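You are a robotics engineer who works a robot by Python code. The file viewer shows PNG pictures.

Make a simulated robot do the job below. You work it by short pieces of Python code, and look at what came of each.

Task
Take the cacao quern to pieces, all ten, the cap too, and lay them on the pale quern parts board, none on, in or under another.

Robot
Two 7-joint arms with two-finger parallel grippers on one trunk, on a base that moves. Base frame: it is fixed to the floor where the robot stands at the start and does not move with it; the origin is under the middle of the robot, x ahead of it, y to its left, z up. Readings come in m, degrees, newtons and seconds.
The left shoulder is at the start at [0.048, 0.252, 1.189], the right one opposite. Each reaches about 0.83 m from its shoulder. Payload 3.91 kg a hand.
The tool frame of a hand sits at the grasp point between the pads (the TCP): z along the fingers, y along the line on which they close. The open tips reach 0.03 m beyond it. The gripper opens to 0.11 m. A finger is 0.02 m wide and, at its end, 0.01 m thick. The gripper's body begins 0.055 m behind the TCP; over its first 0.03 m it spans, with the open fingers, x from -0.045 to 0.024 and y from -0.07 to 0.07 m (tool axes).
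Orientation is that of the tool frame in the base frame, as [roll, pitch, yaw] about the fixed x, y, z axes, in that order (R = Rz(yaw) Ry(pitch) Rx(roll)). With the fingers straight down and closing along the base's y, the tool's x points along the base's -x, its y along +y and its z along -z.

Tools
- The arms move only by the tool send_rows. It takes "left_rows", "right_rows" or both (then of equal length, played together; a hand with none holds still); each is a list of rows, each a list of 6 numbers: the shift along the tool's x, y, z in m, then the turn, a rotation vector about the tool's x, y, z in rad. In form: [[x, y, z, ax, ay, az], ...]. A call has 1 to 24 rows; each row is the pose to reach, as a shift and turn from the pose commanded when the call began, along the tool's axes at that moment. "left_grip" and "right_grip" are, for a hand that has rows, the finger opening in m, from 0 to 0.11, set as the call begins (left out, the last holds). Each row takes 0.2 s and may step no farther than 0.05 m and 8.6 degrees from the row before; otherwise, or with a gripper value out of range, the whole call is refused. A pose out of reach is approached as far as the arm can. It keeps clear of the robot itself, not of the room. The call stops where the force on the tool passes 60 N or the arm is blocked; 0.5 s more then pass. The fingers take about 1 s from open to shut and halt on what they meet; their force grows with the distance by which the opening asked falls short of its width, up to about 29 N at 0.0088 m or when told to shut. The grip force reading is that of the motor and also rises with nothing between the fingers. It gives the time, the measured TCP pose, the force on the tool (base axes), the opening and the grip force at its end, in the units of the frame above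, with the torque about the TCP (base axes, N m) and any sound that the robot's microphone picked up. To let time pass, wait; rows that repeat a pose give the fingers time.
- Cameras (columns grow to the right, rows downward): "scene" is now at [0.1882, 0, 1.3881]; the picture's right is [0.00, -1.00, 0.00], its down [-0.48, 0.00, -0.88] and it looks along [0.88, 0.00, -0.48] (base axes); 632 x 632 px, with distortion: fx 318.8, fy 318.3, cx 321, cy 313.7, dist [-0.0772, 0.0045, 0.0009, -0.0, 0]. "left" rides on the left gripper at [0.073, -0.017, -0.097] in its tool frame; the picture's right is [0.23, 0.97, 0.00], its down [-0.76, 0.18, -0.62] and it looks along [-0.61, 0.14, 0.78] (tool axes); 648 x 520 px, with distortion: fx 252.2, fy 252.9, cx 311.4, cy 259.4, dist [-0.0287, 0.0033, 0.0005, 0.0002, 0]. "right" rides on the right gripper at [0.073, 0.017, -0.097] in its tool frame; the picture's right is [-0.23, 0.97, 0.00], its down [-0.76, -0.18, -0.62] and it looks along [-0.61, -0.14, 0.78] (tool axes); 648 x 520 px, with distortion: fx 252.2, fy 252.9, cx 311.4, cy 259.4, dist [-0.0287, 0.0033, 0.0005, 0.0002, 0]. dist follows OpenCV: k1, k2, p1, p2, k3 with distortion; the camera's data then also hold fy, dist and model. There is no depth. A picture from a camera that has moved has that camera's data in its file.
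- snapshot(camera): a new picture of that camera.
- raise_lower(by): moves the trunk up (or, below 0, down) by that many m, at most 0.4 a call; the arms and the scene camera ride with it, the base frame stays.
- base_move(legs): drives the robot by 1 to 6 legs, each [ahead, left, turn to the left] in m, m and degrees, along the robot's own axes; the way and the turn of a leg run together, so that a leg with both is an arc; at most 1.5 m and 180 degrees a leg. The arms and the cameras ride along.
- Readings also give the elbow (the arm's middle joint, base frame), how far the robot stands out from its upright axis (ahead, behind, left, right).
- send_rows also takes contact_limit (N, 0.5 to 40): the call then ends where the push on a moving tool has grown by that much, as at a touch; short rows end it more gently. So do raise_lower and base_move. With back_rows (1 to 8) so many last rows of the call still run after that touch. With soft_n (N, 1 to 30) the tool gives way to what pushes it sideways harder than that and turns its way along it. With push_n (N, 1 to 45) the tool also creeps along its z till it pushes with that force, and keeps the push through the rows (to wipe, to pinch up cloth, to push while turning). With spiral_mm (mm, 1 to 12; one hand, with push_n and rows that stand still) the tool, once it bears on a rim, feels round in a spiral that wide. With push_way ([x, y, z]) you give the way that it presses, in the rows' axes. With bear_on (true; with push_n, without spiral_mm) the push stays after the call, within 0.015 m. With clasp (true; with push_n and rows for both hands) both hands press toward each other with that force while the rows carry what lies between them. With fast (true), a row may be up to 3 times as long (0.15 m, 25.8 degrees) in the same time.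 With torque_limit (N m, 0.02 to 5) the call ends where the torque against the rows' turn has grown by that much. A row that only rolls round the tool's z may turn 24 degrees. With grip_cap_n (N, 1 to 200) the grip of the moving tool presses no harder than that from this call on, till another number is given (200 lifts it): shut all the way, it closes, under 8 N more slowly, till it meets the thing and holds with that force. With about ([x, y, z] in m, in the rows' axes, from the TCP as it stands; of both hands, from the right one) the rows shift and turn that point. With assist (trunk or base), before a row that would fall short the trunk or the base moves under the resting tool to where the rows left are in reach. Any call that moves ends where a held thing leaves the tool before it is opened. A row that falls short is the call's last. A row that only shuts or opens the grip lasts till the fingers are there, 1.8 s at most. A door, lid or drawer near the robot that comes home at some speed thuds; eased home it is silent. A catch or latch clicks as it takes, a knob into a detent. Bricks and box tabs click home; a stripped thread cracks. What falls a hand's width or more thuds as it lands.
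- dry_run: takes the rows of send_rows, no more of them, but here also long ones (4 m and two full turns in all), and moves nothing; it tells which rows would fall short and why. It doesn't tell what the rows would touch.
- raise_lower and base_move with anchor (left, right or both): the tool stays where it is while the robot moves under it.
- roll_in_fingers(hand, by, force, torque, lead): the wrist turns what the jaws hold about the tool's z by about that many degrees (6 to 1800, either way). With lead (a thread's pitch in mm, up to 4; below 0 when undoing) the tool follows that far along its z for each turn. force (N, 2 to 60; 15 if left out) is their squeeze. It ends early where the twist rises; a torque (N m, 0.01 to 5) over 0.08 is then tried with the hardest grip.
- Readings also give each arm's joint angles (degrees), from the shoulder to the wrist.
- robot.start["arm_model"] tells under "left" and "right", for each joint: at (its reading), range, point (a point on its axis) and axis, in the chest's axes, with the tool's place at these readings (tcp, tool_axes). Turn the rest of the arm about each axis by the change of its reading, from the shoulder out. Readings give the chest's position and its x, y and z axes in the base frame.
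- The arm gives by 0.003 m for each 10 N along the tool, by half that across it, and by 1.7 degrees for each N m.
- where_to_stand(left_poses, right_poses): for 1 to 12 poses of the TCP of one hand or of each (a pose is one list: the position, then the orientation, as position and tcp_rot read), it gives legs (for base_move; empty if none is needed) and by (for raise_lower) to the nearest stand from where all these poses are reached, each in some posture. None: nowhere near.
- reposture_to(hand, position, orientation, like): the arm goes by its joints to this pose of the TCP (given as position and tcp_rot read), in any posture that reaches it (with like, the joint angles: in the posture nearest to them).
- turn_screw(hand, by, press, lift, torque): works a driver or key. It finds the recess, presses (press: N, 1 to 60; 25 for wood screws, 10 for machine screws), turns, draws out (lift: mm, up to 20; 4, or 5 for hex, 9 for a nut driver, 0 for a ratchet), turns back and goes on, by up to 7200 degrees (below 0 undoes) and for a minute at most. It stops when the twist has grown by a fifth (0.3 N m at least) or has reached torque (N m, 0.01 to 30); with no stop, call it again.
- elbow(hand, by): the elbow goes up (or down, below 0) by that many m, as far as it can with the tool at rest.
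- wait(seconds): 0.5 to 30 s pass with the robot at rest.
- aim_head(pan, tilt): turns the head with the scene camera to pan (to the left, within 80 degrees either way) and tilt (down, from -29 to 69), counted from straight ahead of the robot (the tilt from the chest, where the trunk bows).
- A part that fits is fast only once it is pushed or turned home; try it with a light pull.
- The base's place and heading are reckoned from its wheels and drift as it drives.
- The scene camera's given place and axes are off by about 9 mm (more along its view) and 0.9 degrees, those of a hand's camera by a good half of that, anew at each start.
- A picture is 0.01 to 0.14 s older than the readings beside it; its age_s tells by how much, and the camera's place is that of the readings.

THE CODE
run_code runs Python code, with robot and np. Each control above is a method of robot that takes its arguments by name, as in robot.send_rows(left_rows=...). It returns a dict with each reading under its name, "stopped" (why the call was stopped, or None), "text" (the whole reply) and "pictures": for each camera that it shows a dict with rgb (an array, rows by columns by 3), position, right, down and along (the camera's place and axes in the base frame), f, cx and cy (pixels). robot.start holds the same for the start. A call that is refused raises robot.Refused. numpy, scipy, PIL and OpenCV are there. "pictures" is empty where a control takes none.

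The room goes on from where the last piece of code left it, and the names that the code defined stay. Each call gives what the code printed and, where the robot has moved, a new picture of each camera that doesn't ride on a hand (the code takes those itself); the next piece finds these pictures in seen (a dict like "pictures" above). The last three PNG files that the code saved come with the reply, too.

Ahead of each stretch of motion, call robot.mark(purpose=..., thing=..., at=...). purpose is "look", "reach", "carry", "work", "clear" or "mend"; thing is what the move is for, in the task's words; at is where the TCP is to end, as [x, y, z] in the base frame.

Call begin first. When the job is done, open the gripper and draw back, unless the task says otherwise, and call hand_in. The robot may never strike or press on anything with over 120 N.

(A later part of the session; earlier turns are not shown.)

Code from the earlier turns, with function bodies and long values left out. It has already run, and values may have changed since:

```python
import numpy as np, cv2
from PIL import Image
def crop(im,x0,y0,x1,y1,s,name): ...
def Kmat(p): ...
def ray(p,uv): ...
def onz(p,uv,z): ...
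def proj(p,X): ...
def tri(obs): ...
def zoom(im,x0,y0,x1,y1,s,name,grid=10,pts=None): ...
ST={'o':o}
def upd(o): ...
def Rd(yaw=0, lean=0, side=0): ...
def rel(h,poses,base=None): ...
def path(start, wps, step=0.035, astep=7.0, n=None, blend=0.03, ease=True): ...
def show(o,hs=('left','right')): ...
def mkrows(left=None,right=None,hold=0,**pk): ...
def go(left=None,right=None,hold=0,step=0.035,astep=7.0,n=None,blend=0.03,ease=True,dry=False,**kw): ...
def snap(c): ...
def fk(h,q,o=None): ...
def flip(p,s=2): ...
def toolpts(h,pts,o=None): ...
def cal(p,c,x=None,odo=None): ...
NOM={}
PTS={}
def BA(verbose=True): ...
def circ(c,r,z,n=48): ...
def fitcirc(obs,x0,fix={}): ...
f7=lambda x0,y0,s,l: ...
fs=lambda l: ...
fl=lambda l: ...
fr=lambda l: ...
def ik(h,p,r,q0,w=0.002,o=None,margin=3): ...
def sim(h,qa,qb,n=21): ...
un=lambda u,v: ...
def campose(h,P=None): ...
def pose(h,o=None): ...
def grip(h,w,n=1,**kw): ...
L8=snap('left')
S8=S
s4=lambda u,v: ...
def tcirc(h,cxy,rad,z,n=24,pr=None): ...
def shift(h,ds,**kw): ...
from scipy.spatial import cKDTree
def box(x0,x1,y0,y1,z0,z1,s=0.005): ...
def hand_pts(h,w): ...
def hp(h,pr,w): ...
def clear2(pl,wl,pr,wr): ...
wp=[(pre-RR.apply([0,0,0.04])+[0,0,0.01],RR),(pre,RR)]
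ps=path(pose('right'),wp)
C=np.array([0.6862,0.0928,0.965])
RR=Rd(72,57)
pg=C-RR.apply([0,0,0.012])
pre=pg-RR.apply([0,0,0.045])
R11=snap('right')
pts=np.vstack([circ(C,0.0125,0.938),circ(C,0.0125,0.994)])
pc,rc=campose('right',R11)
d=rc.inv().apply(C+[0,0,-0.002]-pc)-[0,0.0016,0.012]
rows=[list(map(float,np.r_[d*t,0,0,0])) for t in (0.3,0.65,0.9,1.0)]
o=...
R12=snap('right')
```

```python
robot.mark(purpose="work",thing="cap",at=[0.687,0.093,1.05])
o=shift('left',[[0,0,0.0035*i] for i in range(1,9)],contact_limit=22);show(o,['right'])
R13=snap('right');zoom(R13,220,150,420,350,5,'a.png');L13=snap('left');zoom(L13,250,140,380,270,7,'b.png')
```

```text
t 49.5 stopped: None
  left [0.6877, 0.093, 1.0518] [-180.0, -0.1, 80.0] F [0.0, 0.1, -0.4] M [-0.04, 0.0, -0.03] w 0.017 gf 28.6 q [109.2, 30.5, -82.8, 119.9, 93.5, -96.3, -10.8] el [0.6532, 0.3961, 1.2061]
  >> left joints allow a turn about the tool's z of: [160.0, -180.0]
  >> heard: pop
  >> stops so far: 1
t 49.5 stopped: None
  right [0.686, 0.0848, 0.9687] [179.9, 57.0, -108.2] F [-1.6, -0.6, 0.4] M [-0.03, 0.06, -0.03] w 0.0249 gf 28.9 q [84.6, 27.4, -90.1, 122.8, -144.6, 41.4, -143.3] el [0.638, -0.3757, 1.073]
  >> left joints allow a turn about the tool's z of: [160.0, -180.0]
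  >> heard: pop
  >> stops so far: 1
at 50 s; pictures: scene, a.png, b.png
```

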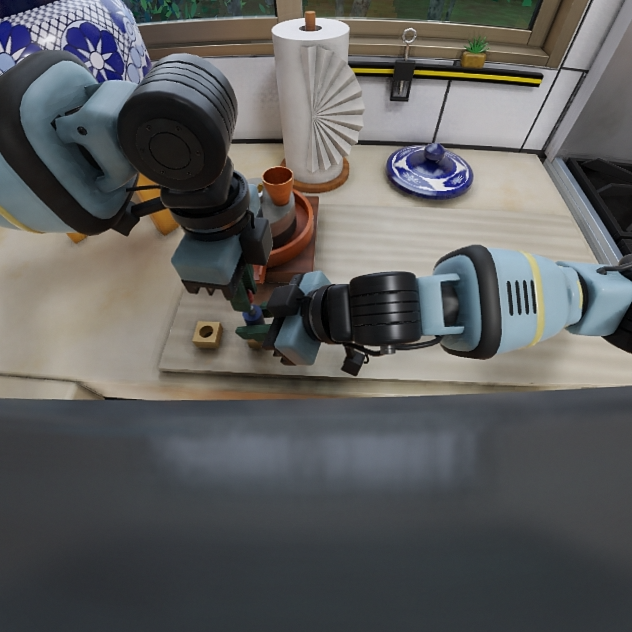

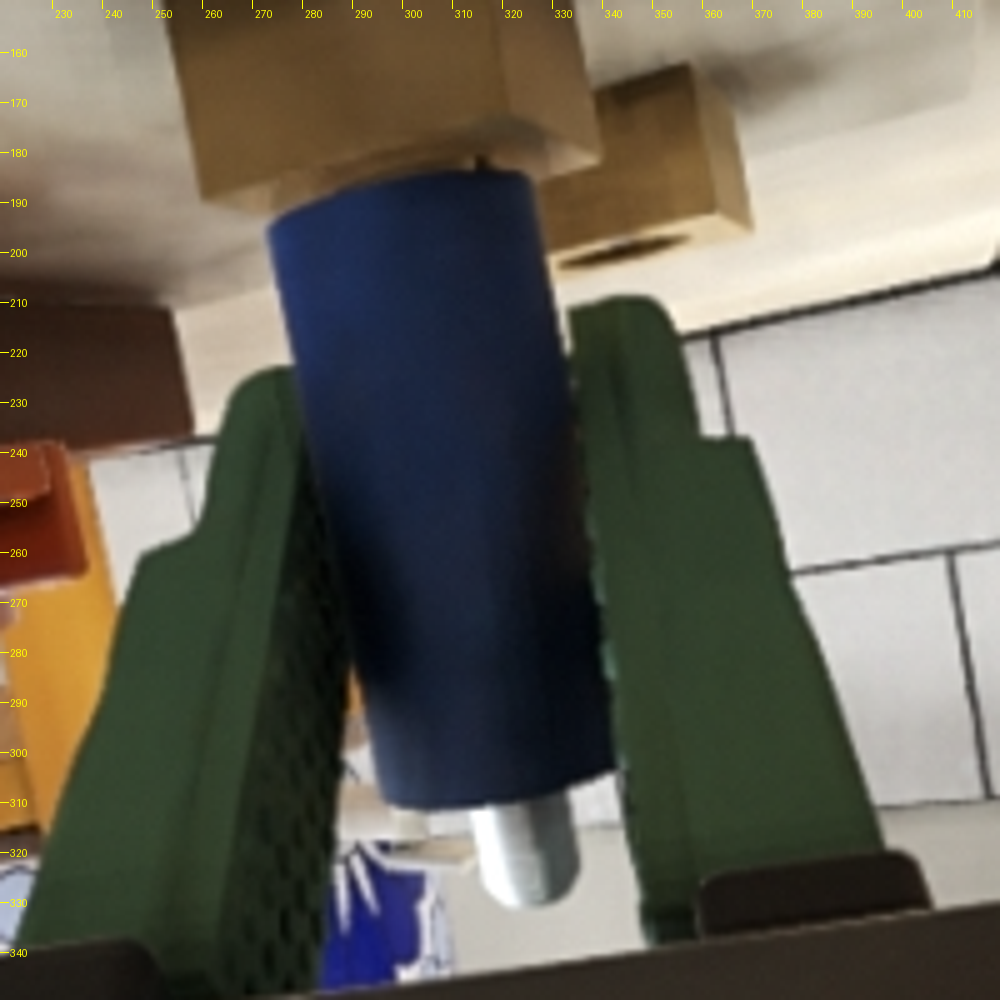

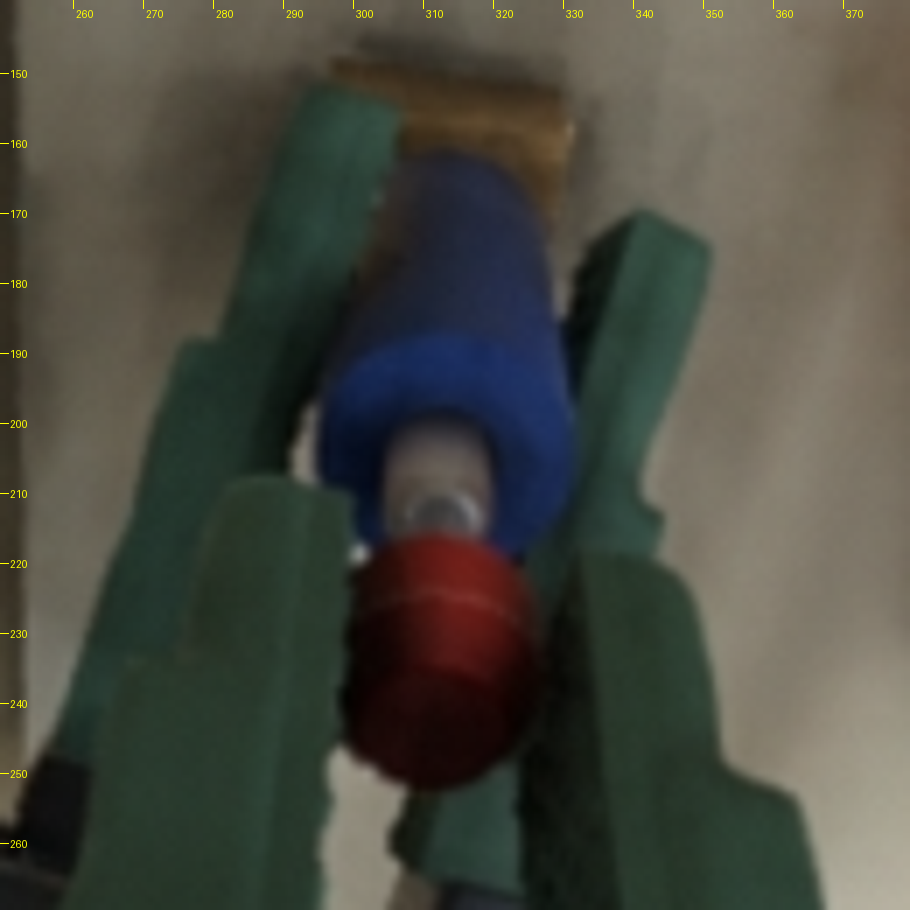

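```python
def camcorners(h,pr,a=0.0125,d=0.025):
    N=NOM[h];B=np.stack([N['right'],N['down'],N['along']],1)
    g=np.array([[x,y,z] for x in(-a,a) for y in(-a,a) for z in(-d,0)])
    return pr[0]+pr[1].apply(g@B.T+N['position'])
S13=snap('scene')
a=zoom(S13,320,320,420,390,10,None,pts=proj(cal(S13,'scene'),camcorners('right',pose('right'))))
pr8=campose('left',L8)
b=zoom(S8,50,70,150,160,10,None,pts=proj(cal(S8,'scene'),camcorners('left',pr8)))
Image.fromarray(np.vstack([a,b])).save('a.png')
print(camcorners('right',pose('right')))
for yaw,xy in ((72,(0.66,-0.02)),(45,(0.655,-0.03)),(30,(0.66,-0.02)),(45,(0.65,-0.3))):
    Rr=Rd(yaw,57);pr=np.array([xy[0],xy[1],0.946])-Rr.apply([0,0,0.012])
    qq,e,ea,pts=ik('right',pr,Rr,ST['o']['right_joint angles']);print(yaw,xy,qq.round(0),round(e,4),pts[3],pts[5],camcorners('right',(pr,Rr)).max(0),camcorners('right',(pr,Rr)).min(0))
```

```text
[[ 0.6312 -0.0515  0.9444]
 [ 0.6422 -0.0291  0.9465]
 [ 0.6346 -0.0554  0.9688]
 [ 0.6457 -0.0331  0.9709]
 [ 0.609  -0.041   0.9492]
 [ 0.6201 -0.0186  0.9513]
 [ 0.6124 -0.0449  0.9736]
 [ 0.6235 -0.0226  0.9757]]
72 (0.66, -0.02) [  83.   50.  -95.  135. -145.   32. -149.] 0.0 [ 0.5684 -0.4845  1.0972] [ 0.6077 -0.1812  1.0559] [ 0.6164 -0.1328  0.9585] [ 0.5799 -0.1696  0.9272]
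45 (0.655, -0.03) [  24.   26.  -40.  141. -161.   68. -169.] 0.0148 [ 0.405  -0.3767  0.8976] [ 0.5562 -0.1544  1.0492] [ 0.5584 -0.0991  0.9585] [ 0.5222 -0.1385  0.9272]
30 (0.66, -0.02) [ 138.  -15. -144.  141. -161.   81.  -23.] 0.0103 [ 0.6438 -0.1436  1.3317] [ 0.5103 -0.08    1.0607] [ 0.5426 -0.0576  0.9585] [ 0.5099 -0.0947  0.9272]
45 (0.65, -0.3) [  63.  101.  -85.  138. -147.    1. -150.] 0.0 [ 0.3341 -0.583   1.2296] [ 0.5302 -0.4198  1.0559] [ 0.5534 -0.3691  0.9585] [ 0.5172 -0.4085  0.9272]
at 50 s; pictures: a.png
```

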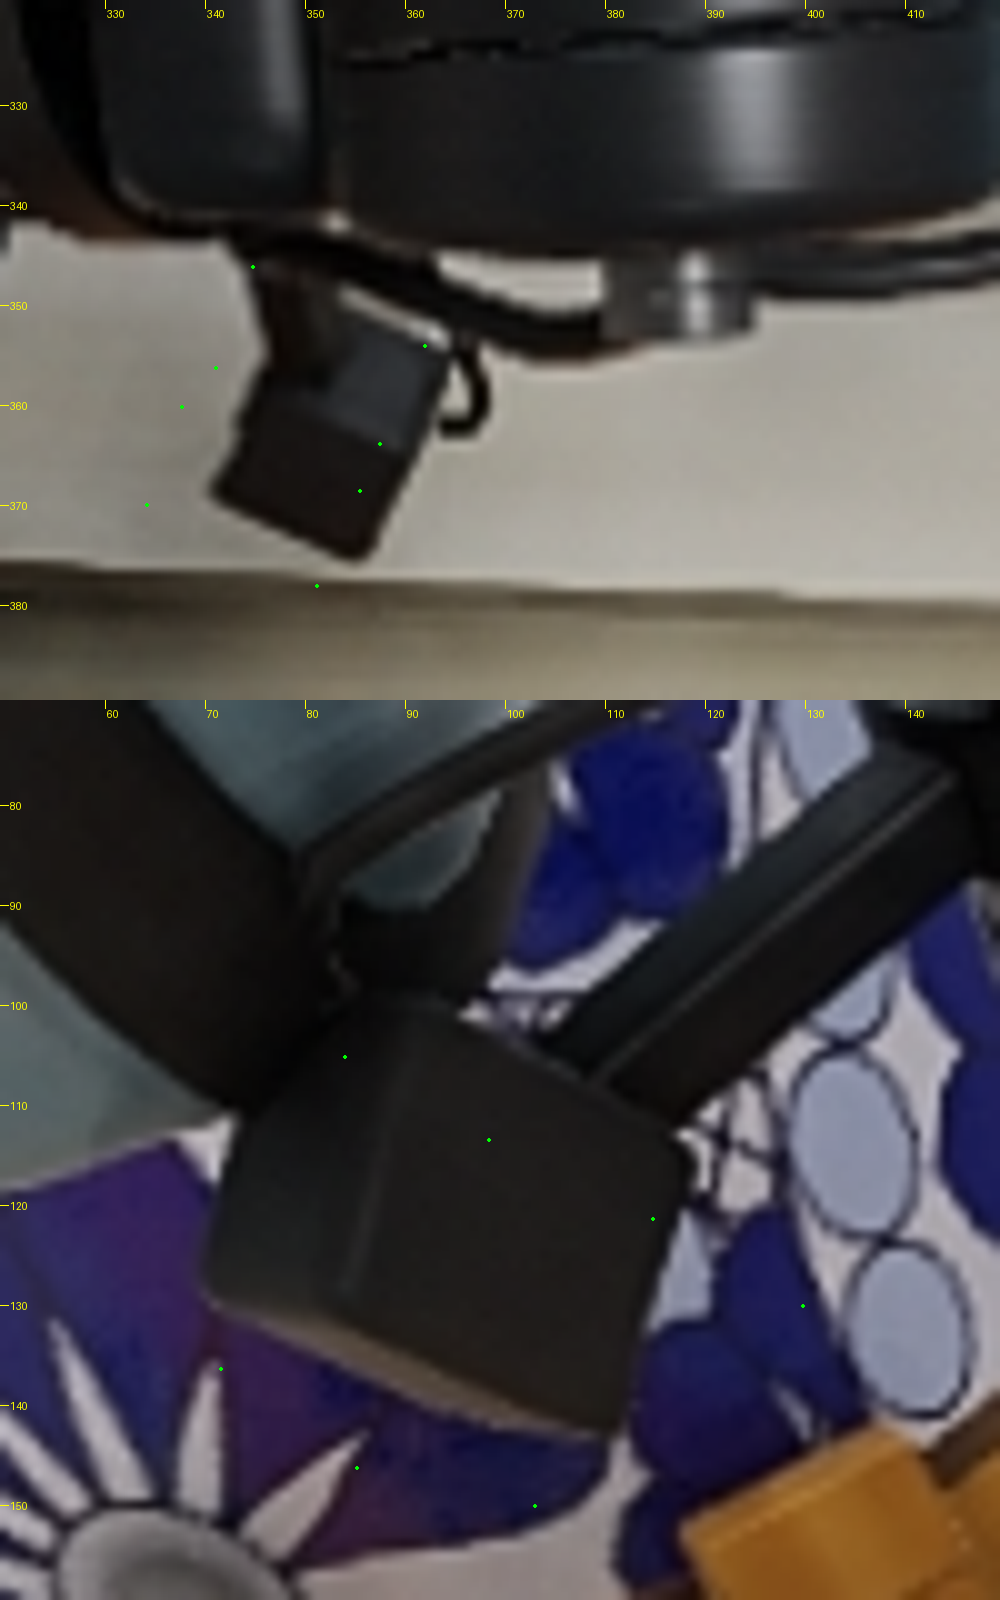

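```python
ZB=0.917
def down(h,dist,limit=3,step=0.004,**kw):
    n=int(np.ceil(dist/step));return shift(h,[[0,0,-dist*i/n] for i in range(1,n+1)],contact_limit=limit,**kw)
RL=Rd(-90);P_cap=np.array([0.755,0.205,ZB+0.0255])
robot.mark(purpose="carry",thing="cap",at=list(map(float,P_cap)))
go(left=[([0.745,0.195,1.05],RL),(P_cap+[0,0,0.008],RL)],blend=0.04)
o=down('left',0.014)
L14=snap('left');zoom(L14,250,150,380,290,7,'a.png')
```

```text
t 51.5 stopped: None
  left [0.7548, 0.2045, 0.95] [-179.9, 0.2, 89.6] F [-0.4, 0.2, -0.2] M [-0.01, 0.0, 0.03] w 0.017 gf 29.2 q [99.1, 45.8, -88.7, 111.6, 81.4, -86.9, -24.7] el [0.601, 0.4722, 1.1624]
  >> left joints allow a turn about the tool's z of: [140.0, -200.0]
  >> stops so far: 1
t 52.8 stopped: stopped in row 4 (left hand): the force on the tool changed by as much as was asked; the commanded pose now lies on the row's line, as far along as the tool got
  left [0.7544, 0.2036, 0.9423] [-179.9, 0.2, 89.6] F [0.0, 0.9, 0.5] M [0.01, -0.03, 0.01] w 0.017 gf 29.2 q [98.3, 45.8, -88.9, 111.3, 80.6, -86.3, -24.8] el [0.6001, 0.4693, 1.1552]
  >> left joints allow a turn about the tool's z of: [140.0, -200.0]
  >> stops so far: 1
  >> stopped in row 4 (left hand): the force on the tool changed by as much as was asked; the commanded pose now lies on the row's line, as far along as the tool got
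at 53 s; pictures: scene, a.png
```

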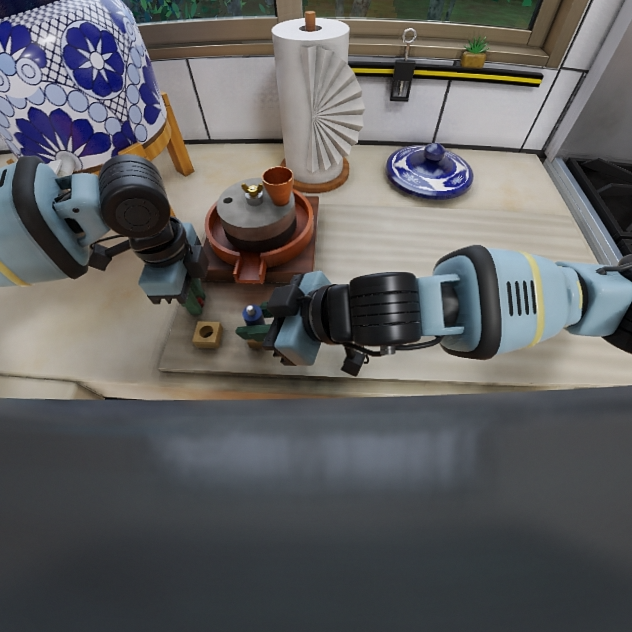

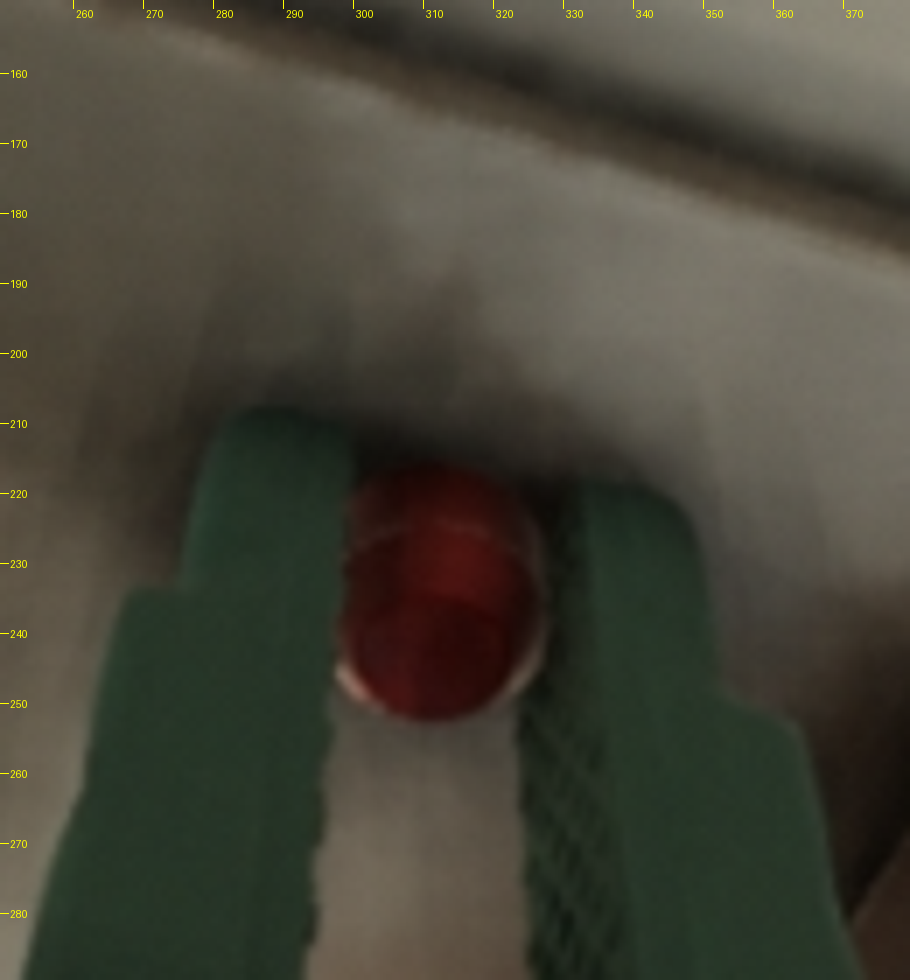

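```python
robot.mark(purpose="clear",thing="cap",at=[0.755,0.204,0.99])
grip('left',0.034)
HP=PTS['hop'].copy()
robot.mark(purpose="reach",thing="hopper",at=[float(HP[0]),float(HP[1]),1.068])
p0=pose('left')[0]
go(left=[(p0+[0,0,0.06],RL),([0.82,0.135,1.105],RL),([HP[0],HP[1],1.105],RL)],left_grip=0.072,step=0.04)
L15=snap('left');flip(L15).save('a.png')
robot.mark(purpose="work",thing="blue sleeve",at=[0.686,0.085,1.05])
shift('right',[[0.0006,0,0.005*i] for i in range(1,6)],contact_limit=8)
R15=snap('right');zoom(R15,220,100,420,350,4,'b.png')
```

```text
t 53.4 stopped: None
  left [0.7548, 0.2038, 0.9424] [-179.9, 0.2, 89.6] F [-0.6, 0.8, -0.4] M [-0.01, 0.0, 0.0] w 0.0342 gf 0.1 q [98.3, 45.8, -88.9, 111.3, 80.6, -86.3, -24.9] el [0.6001, 0.4693, 1.1552]
  >> left joints allow a turn about the tool's z of: [140.0, -200.0]
  >> stops so far: 1
t 55.6 stopped: None
  left [0.8961, 0.0604, 1.1034] [-179.9, 0.2, 90.1] F [-0.6, 0.5, 0.2] M [0.0, 0.01, -0.03] w 0.072 gf 0.1 q [114.6, 9.4, -81.9, 60.7, 90.5, -100.3, -38.4] el [0.6832, 0.2814, 1.2383]
  >> left joints allow a turn about the tool's z of: [130.0, -210.0]
  >> stops so far: 1
t 56.9 stopped: None
  right [0.6875, 0.0823, 0.995] [-180.0, 57.1, -108.3] F [-0.4, -0.6, -0.2] M [0.03, -0.01, 0.02] w 0.0249 gf 29.1 q [87.7, 27.4, -88.5, 124.6, -141.4, 43.6, -142.7] el [0.6453, -0.3747, 1.0893]
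  >> right joints allow a turn about the tool's z of: [230.0, -70.0]
  >> stops so far: 1
at 57 s; pictures: scene, a.png, b.png
```

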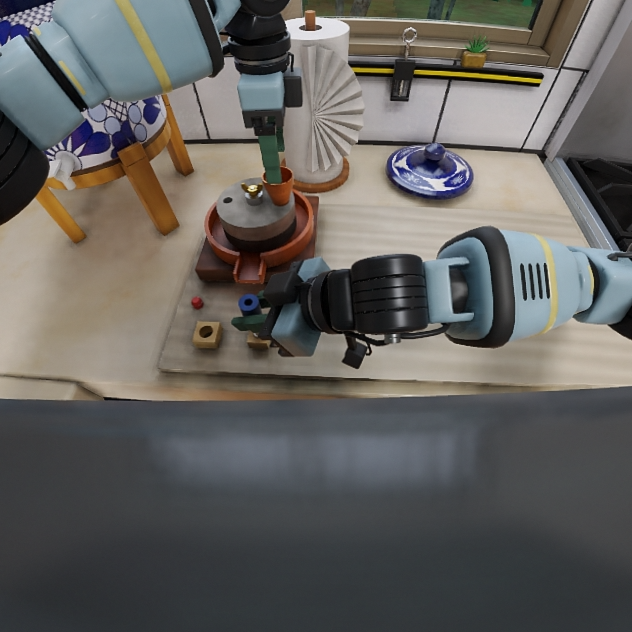

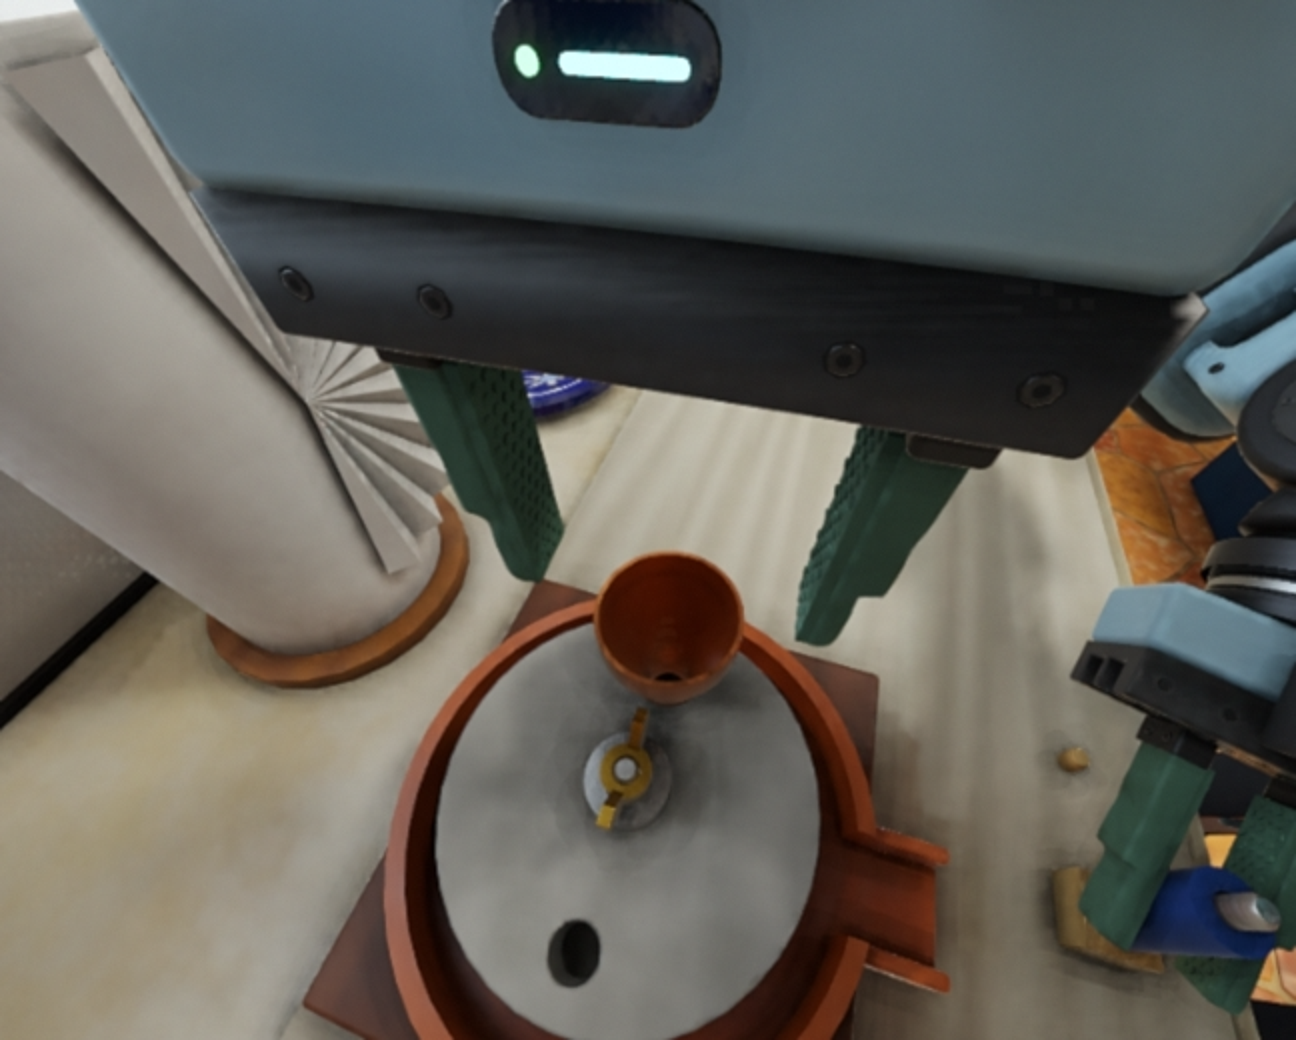

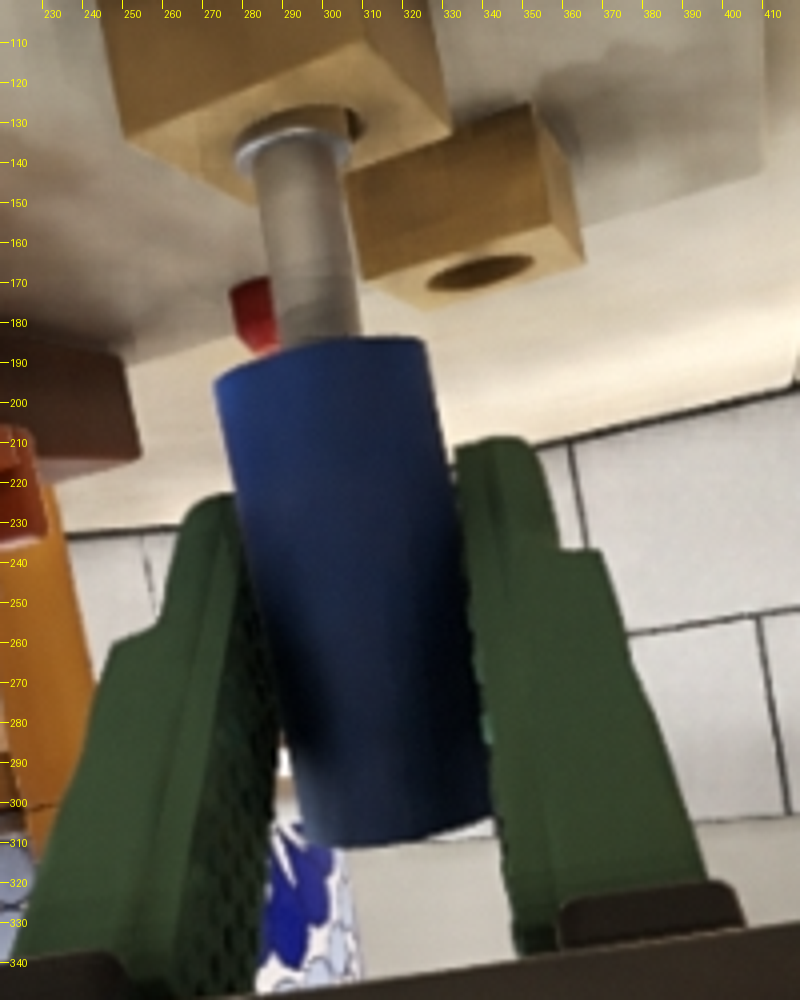

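```python
p0,r0=pose('right');RR=Rd(72,57)
P_sl=np.array([0.667,-0.03,0.949])-RR.apply([0,0,0.012])*[1,1,0]
robot.mark(purpose="carry",thing="blue sleeve",at=list(map(float,P_sl)))
wp=[(p0+[0,0,0.066],r0),(np.r_[P_sl[:2],1.03],RR),(P_sl+[0,0,0.009],RR)]
ps=path(pose('right'),wp,step=0.022,blend=0.012);print([tuple(a[0].round(3)) for a in ps[:6]])
go(right=wp,step=0.022,blend=0.012,dry=True)
go(right=wp,step=0.022,blend=0.012)
o=down('right',0.016)
R16=snap('right');flip(R16).save('a.png')
```

```text
[(np.float64(0.686), np.float64(0.083), np.float64(1.006)), (np.float64(0.686), np.float64(0.083), np.float64(1.027)), (np.float64(0.686), np.float64(0.083), np.float64(1.047)), (np.float64(0.685), np.float64(0.076), np.float64(1.058)), (np.float64(0.681), np.float64(0.057), np.float64(1.054)), (np.float64(0.678), np.float64(0.038), np.float64(1.049))]
every row is in reach
t 60.2 stopped: None
  right [0.6642, -0.0403, 0.9578] [-180.0, 57.1, -108.3] F [-0.1, 0.3, 0.1] M [0.0, 0.0, 0.0] w 0.0236 gf 28.3 q [82.1, 51.7, -91.8, 134.8, -139.3, 31.1, -154.5] el [0.56, -0.4914, 1.0982]
  >> right joints allow a turn about the tool's z of: [360.0, -50.0]
  >> stops so far: 1
t 61.5 stopped: stopped in row 4 (right hand): the force on the tool changed by as much as was asked; the commanded pose now lies on the row's line, as far along as the tool got
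  right [0.6637, -0.0389, 0.9472] [-179.9, 57.1, -108.1] F [1.6, -0.2, 0.2] M [0.01, 0.02, 0.01] w 0.0236 gf 29.2 q [80.6, 51.4, -91.9, 134.0, -140.8, 30.5, -154.7] el [0.5582, -0.4908, 1.0963]
  >> right joints allow a turn about the tool's z of: [360.0, -50.0]
  >> stops so far: 1
  >> stopped in row 4 (right hand): the force on the tool changed by as much as was asked; the commanded pose now lies on the row's line, as far along as the tool got
at 62 s; pictures: scene, a.png
```

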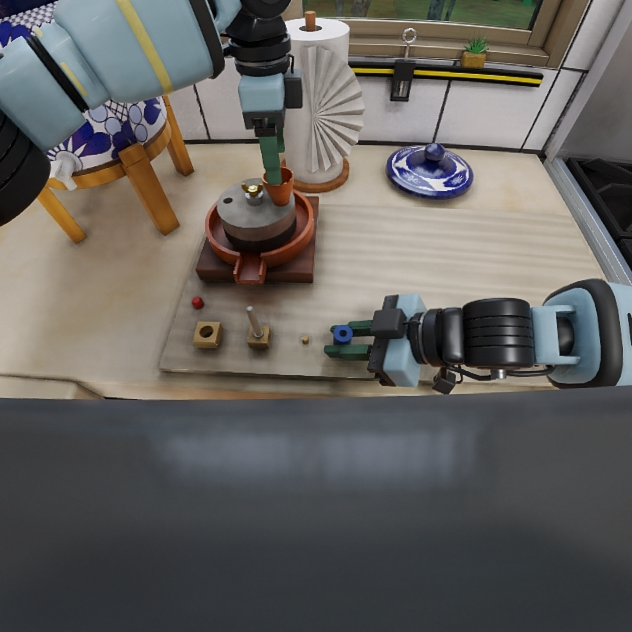

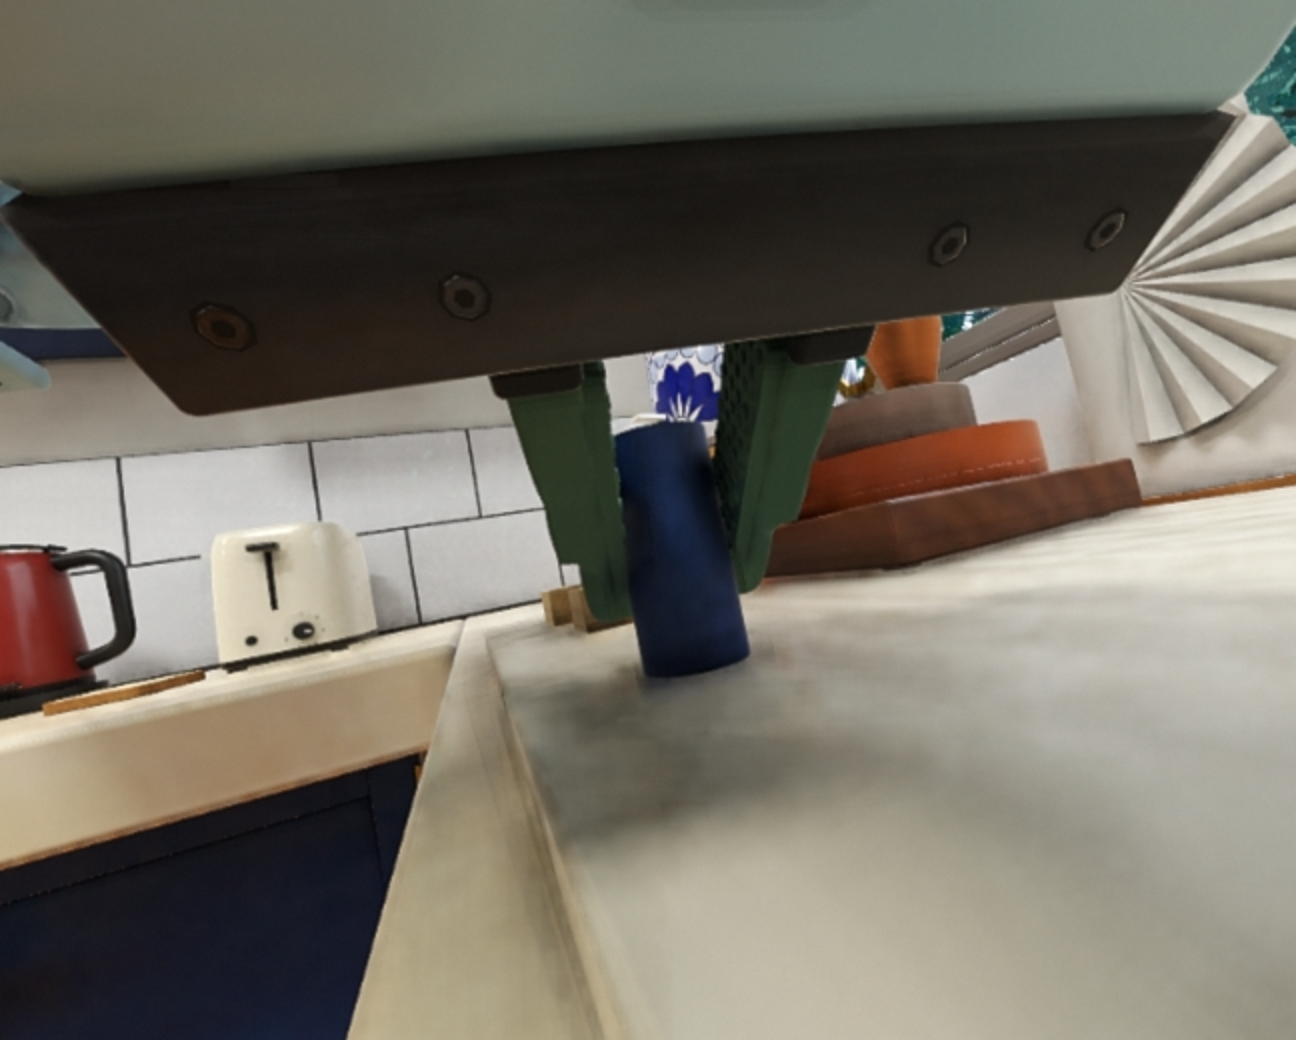

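```python
robot.mark(purpose="clear",thing="blue sleeve",at=[0.76,-0.13,1.08])
p0,r0=pose('right')
wp=[(p0-r0.apply([0,0,0.045])+[0,0,0.02],r0),([0.76,-0.13,1.08],Rd(20,30))]
d_=go(right=wp,dry=True)
if 'every row' in d_['text']:
    grip('right',0.048)
    go(right=wp)
R17=snap('right');flip(R17).save('a.png')
cL=cal(L15,'left');pc,rc=campose('left',L15);print(pc,rc.as_euler('xyz',degrees=True))
zoom(L15,260,110,380,260,7,'b.png',pts=proj(cL,np.vstack([circ(HP,0.0239,1.0595),PTS['stud']])))
```

```text
every row is in reach
t 62.3 stopped: None
  right [0.6636, -0.0389, 0.9472] [-179.9, 57.1, -108.1] F [-0.4, -0.1, 0.3] M [0.0, 0.01, -0.01] w 0.0483 gf 0.1 q [80.6, 51.4, -91.9, 134.0, -140.8, 30.5, -154.7] el [0.5582, -0.4908, 1.0963]
  >> right joints allow a turn about the tool's z of: [360.0, -50.0]
  >> stops so far: 1
t 65.0 stopped: None
  right [0.7608, -0.1294, 1.0791] [179.9, 29.9, -159.8] F [1.0, -0.8, 0.4] M [-0.02, 0.01, 0.02] w 0.0483 gf 0.0 q [108.2, 44.6, -80.9, 128.6, -111.9, 83.7, -115.9] el [0.612, -0.4621, 1.2062]
  >> right joints allow a turn about the tool's z of: [300.0, -60.0]
  >> stops so far: 1
[0.8948 0.0616 1.1044] [-179.8046    0.0502   90.1261]
at 65 s; pictures: scene, a.png, b.png
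```

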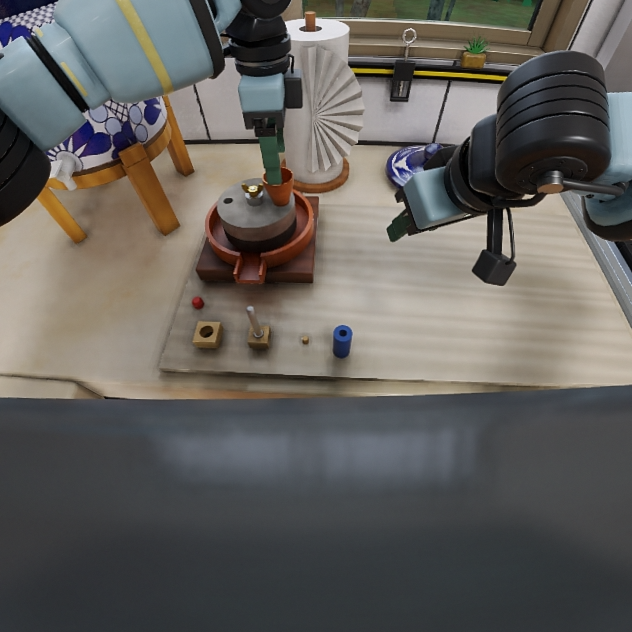

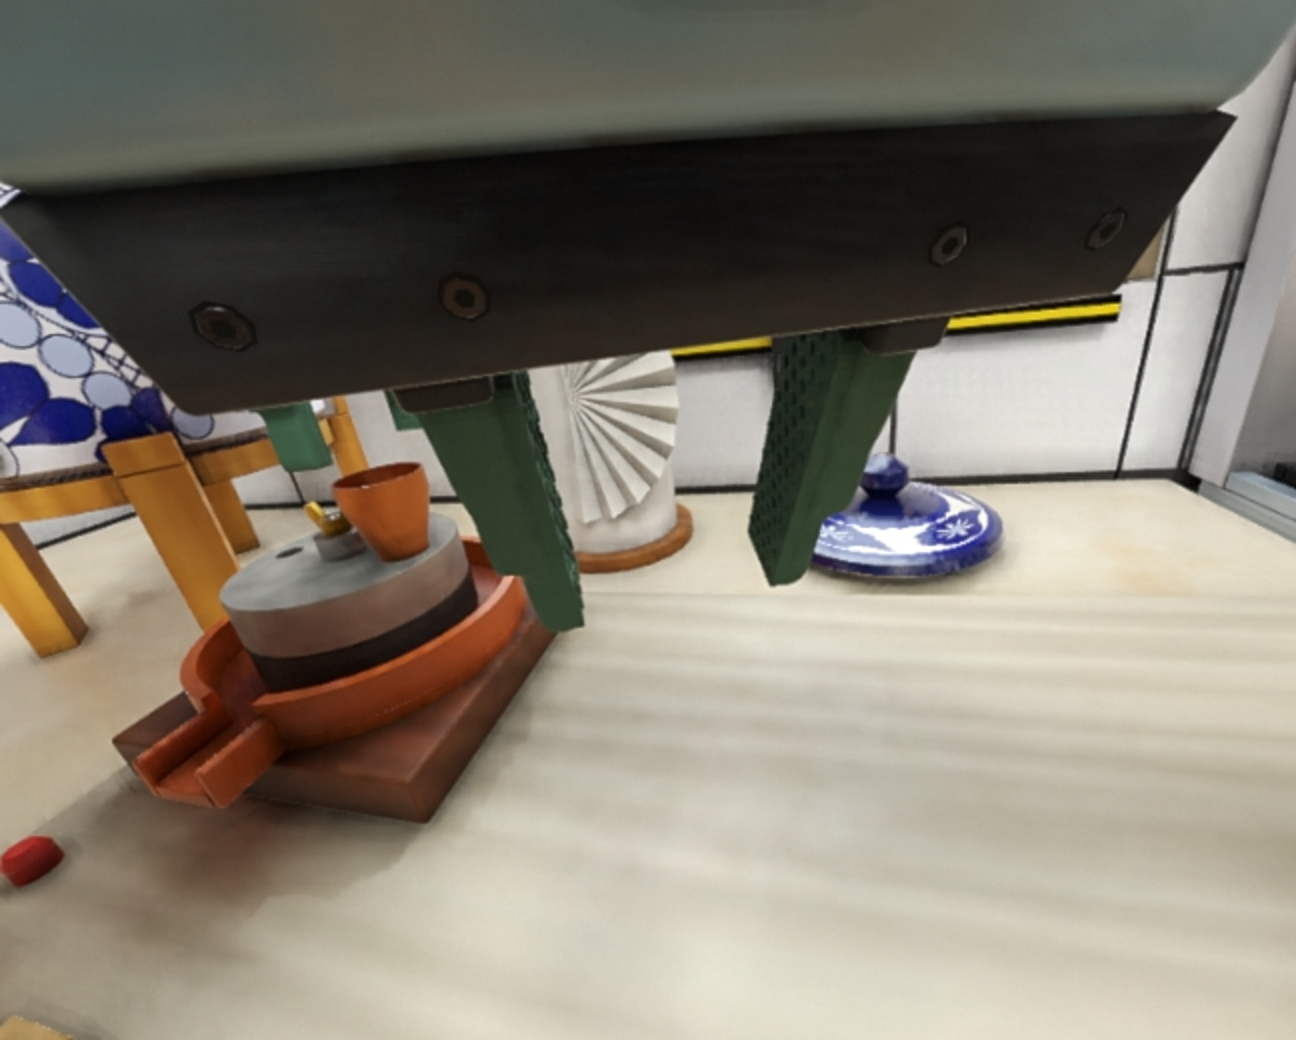

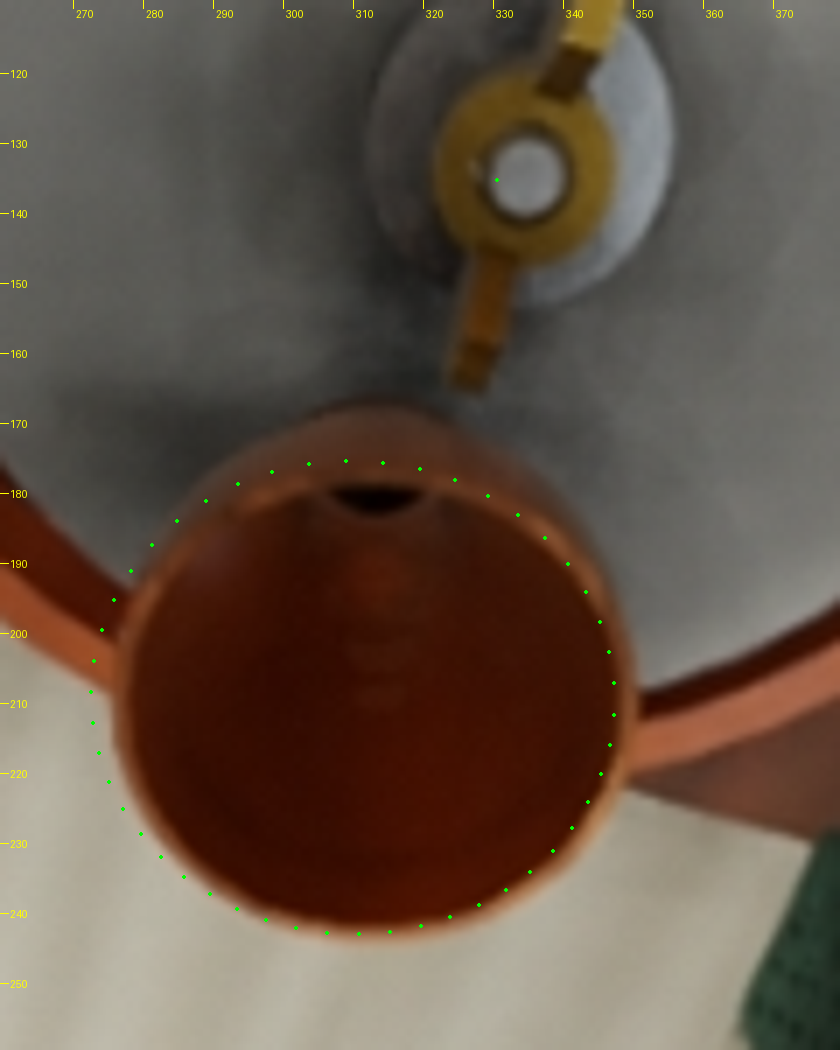

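```python
robot.mark(purpose="reach",thing="hopper",at=[0.8956,0.0603,1.064])
shift('left',[np.array([0.0008,-0.0012,-0.040])*t for t in (0.25,0.6,0.88,1)])
o=grip('left',0.0,grip_cap_n=16)
robot.mark(purpose="work",thing="hopper",at=[0.8956,0.0603,1.10])
shift('left',[[0,0,0.005*i] for i in range(1,8)],contact_limit=10)
R18=snap('right');L18=snap('left');S18=snap('scene')
zoom(R18,410,220,530,330,8,'a.png');zoom(L18,240,130,400,310,5,'b.png')
```

```text
t 66.3 stopped: None
  left [0.8956, 0.0612, 1.0607] [180.0, 0.2, 90.1] F [0.0, 0.7, -0.1] M [-0.01, 0.0, 0.03] w 0.072 gf 0.0 q [110.3, 10.1, -82.9, 62.4, 87.9, -96.9, -37.8] el [0.6852, 0.2832, 1.2157]
  >> left joints allow a turn about the tool's z of: [130.0, -210.0]
  >> stops so far: 1
t 68.0 stopped: None
  left [0.8955, 0.0612, 1.0607] [180.0, 0.2, 90.1] F [-1.4, -0.1, 0.0] M [0.0, 0.0, -0.02] w 0.0473 gf 17.4 q [110.3, 10.1, -82.9, 62.5, 87.9, -96.9, -37.8] el [0.6852, 0.2843, 1.2162]
  >> left joints allow a turn about the tool's z of: [130.0, -210.0]
  >> stops so far: 1
t 69.9 stopped: None
  left [0.8963, 0.062, 1.0983] [180.0, 0.2, 90.1] F [0.1, 1.2, 0.1] M [-0.01, 0.0, 0.0] w 0.0472 gf 16.7 q [113.2, 9.2, -81.0, 60.6, 89.0, -100.2, -38.5] el [0.6822, 0.28, 1.2315]
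  >> left joints allow a turn about the tool's z of: [130.0, -210.0]
  >> stops so far: 1
at 70 s; pictures: scene, a.png, b.png
```

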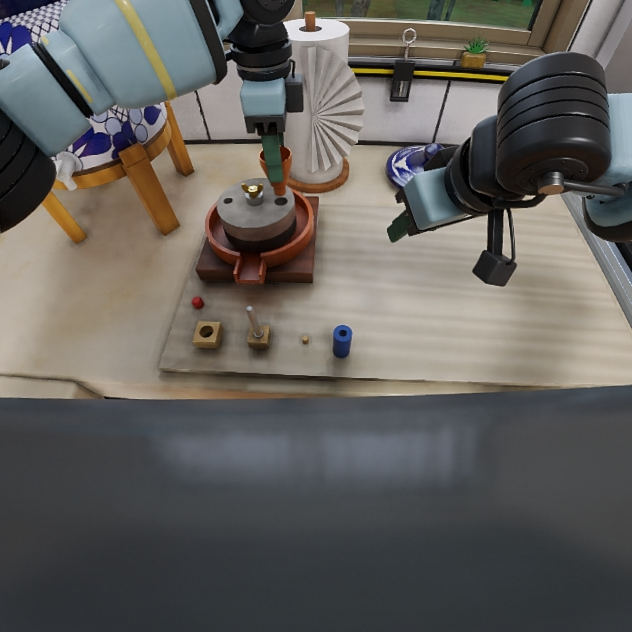

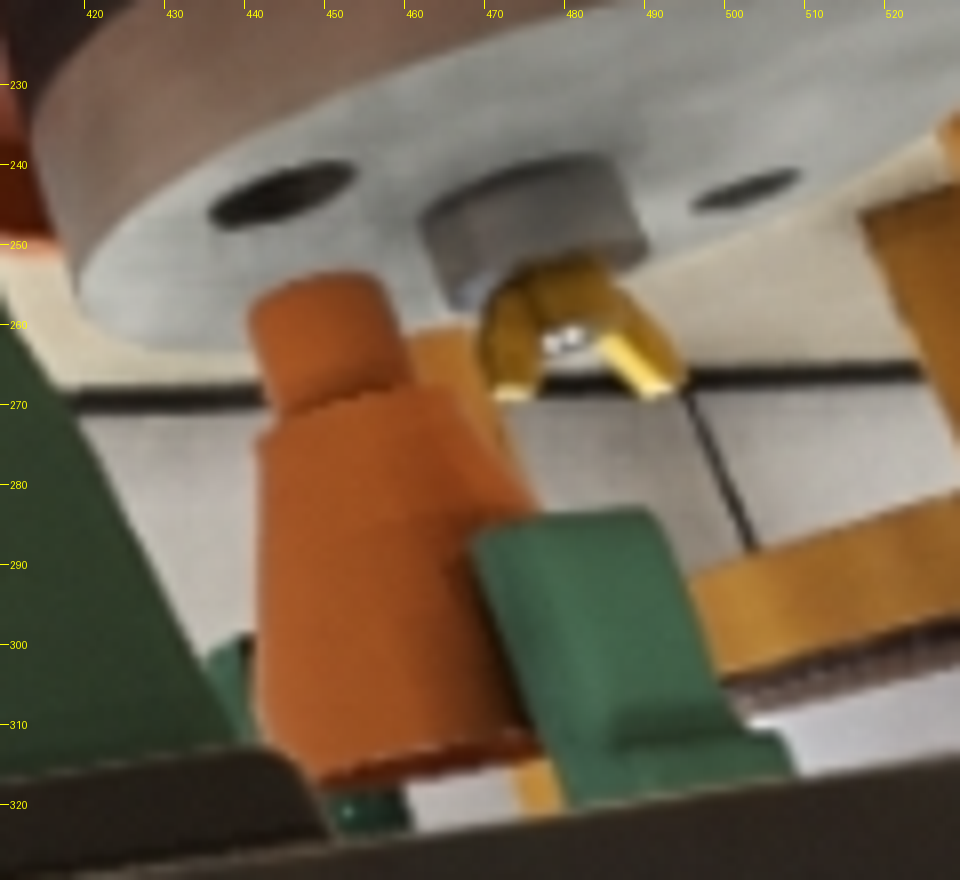

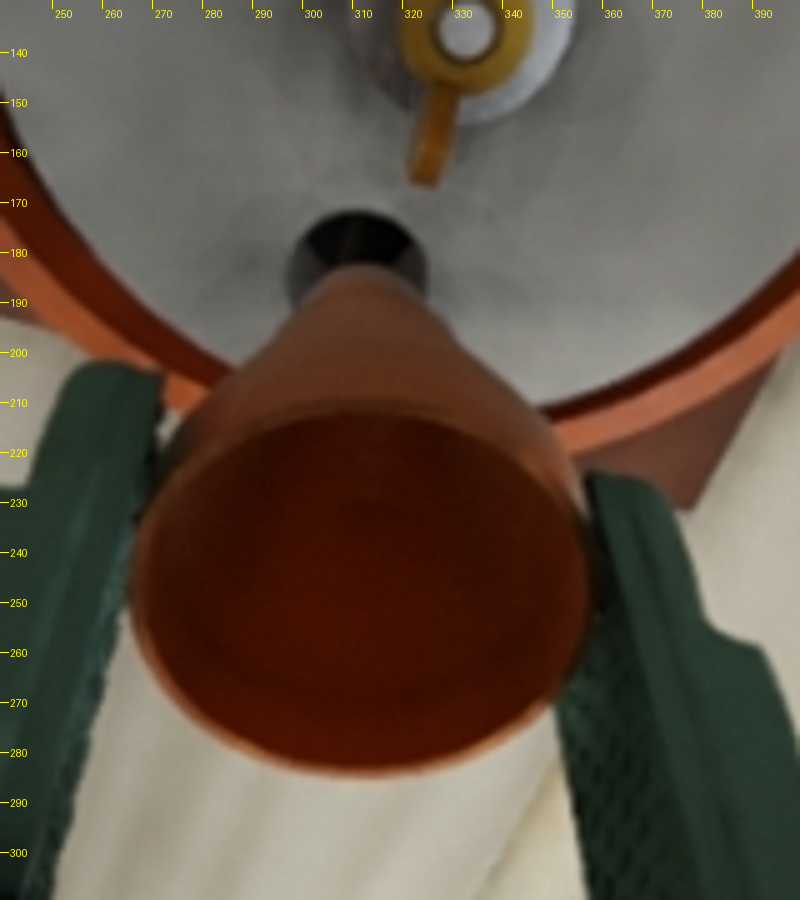

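```python
HB=PTS['big'].copy()
robot.mark(purpose="carry",thing="hopper",at=[float(HB[0]),float(HB[1]),0.988])
go(left=[([0.85,0.068,1.108],RL),([0.70,0.168,1.07],RL),([HB[0],HB[1],1.014],RL)],step=0.032)
L19=snap('left');S19=snap('scene')
pc,rc=campose('left',L19);print(pc,rc.as_euler('xyz',degrees=True))
pts=np.vstack([tcirc('left',(0,0),0.0098,0.069,pr=(pc,rc)),tcirc('left',(0,0),0.0239,0.0015,pr=(pc,rc)),circ(HB,0.0105,HB[2],24)])
a=zoom(L19,255,140,365,290,6,None,pts=proj(cal(L19,'left'),pts));b=zoom(S19,180,290,240,365,12,None,pts=proj(cal(S19,'scene'),pts))
Image.fromarray(np.hstack([a,b])).save('a.png')
```

```text
t 72.4 stopped: None
  left [0.6912, 0.1713, 1.0132] [180.0, 0.3, 90.1] F [-0.8, 0.8, -0.2] M [-0.01, 0.02, 0.0] w 0.0472 gf 17.1 q [103.2, 45.0, -82.9, 125.3, 88.2, -94.5, -10.2] el [0.6071, 0.4671, 1.1779]
  >> left joints allow a turn about the tool's z of: [160.0, -180.0]
  >> stops so far: 1
[0.6903 0.1707 1.0153] [179.9766   0.2151  90.287 ]
at 72 s; pictures: scene, a.png
```

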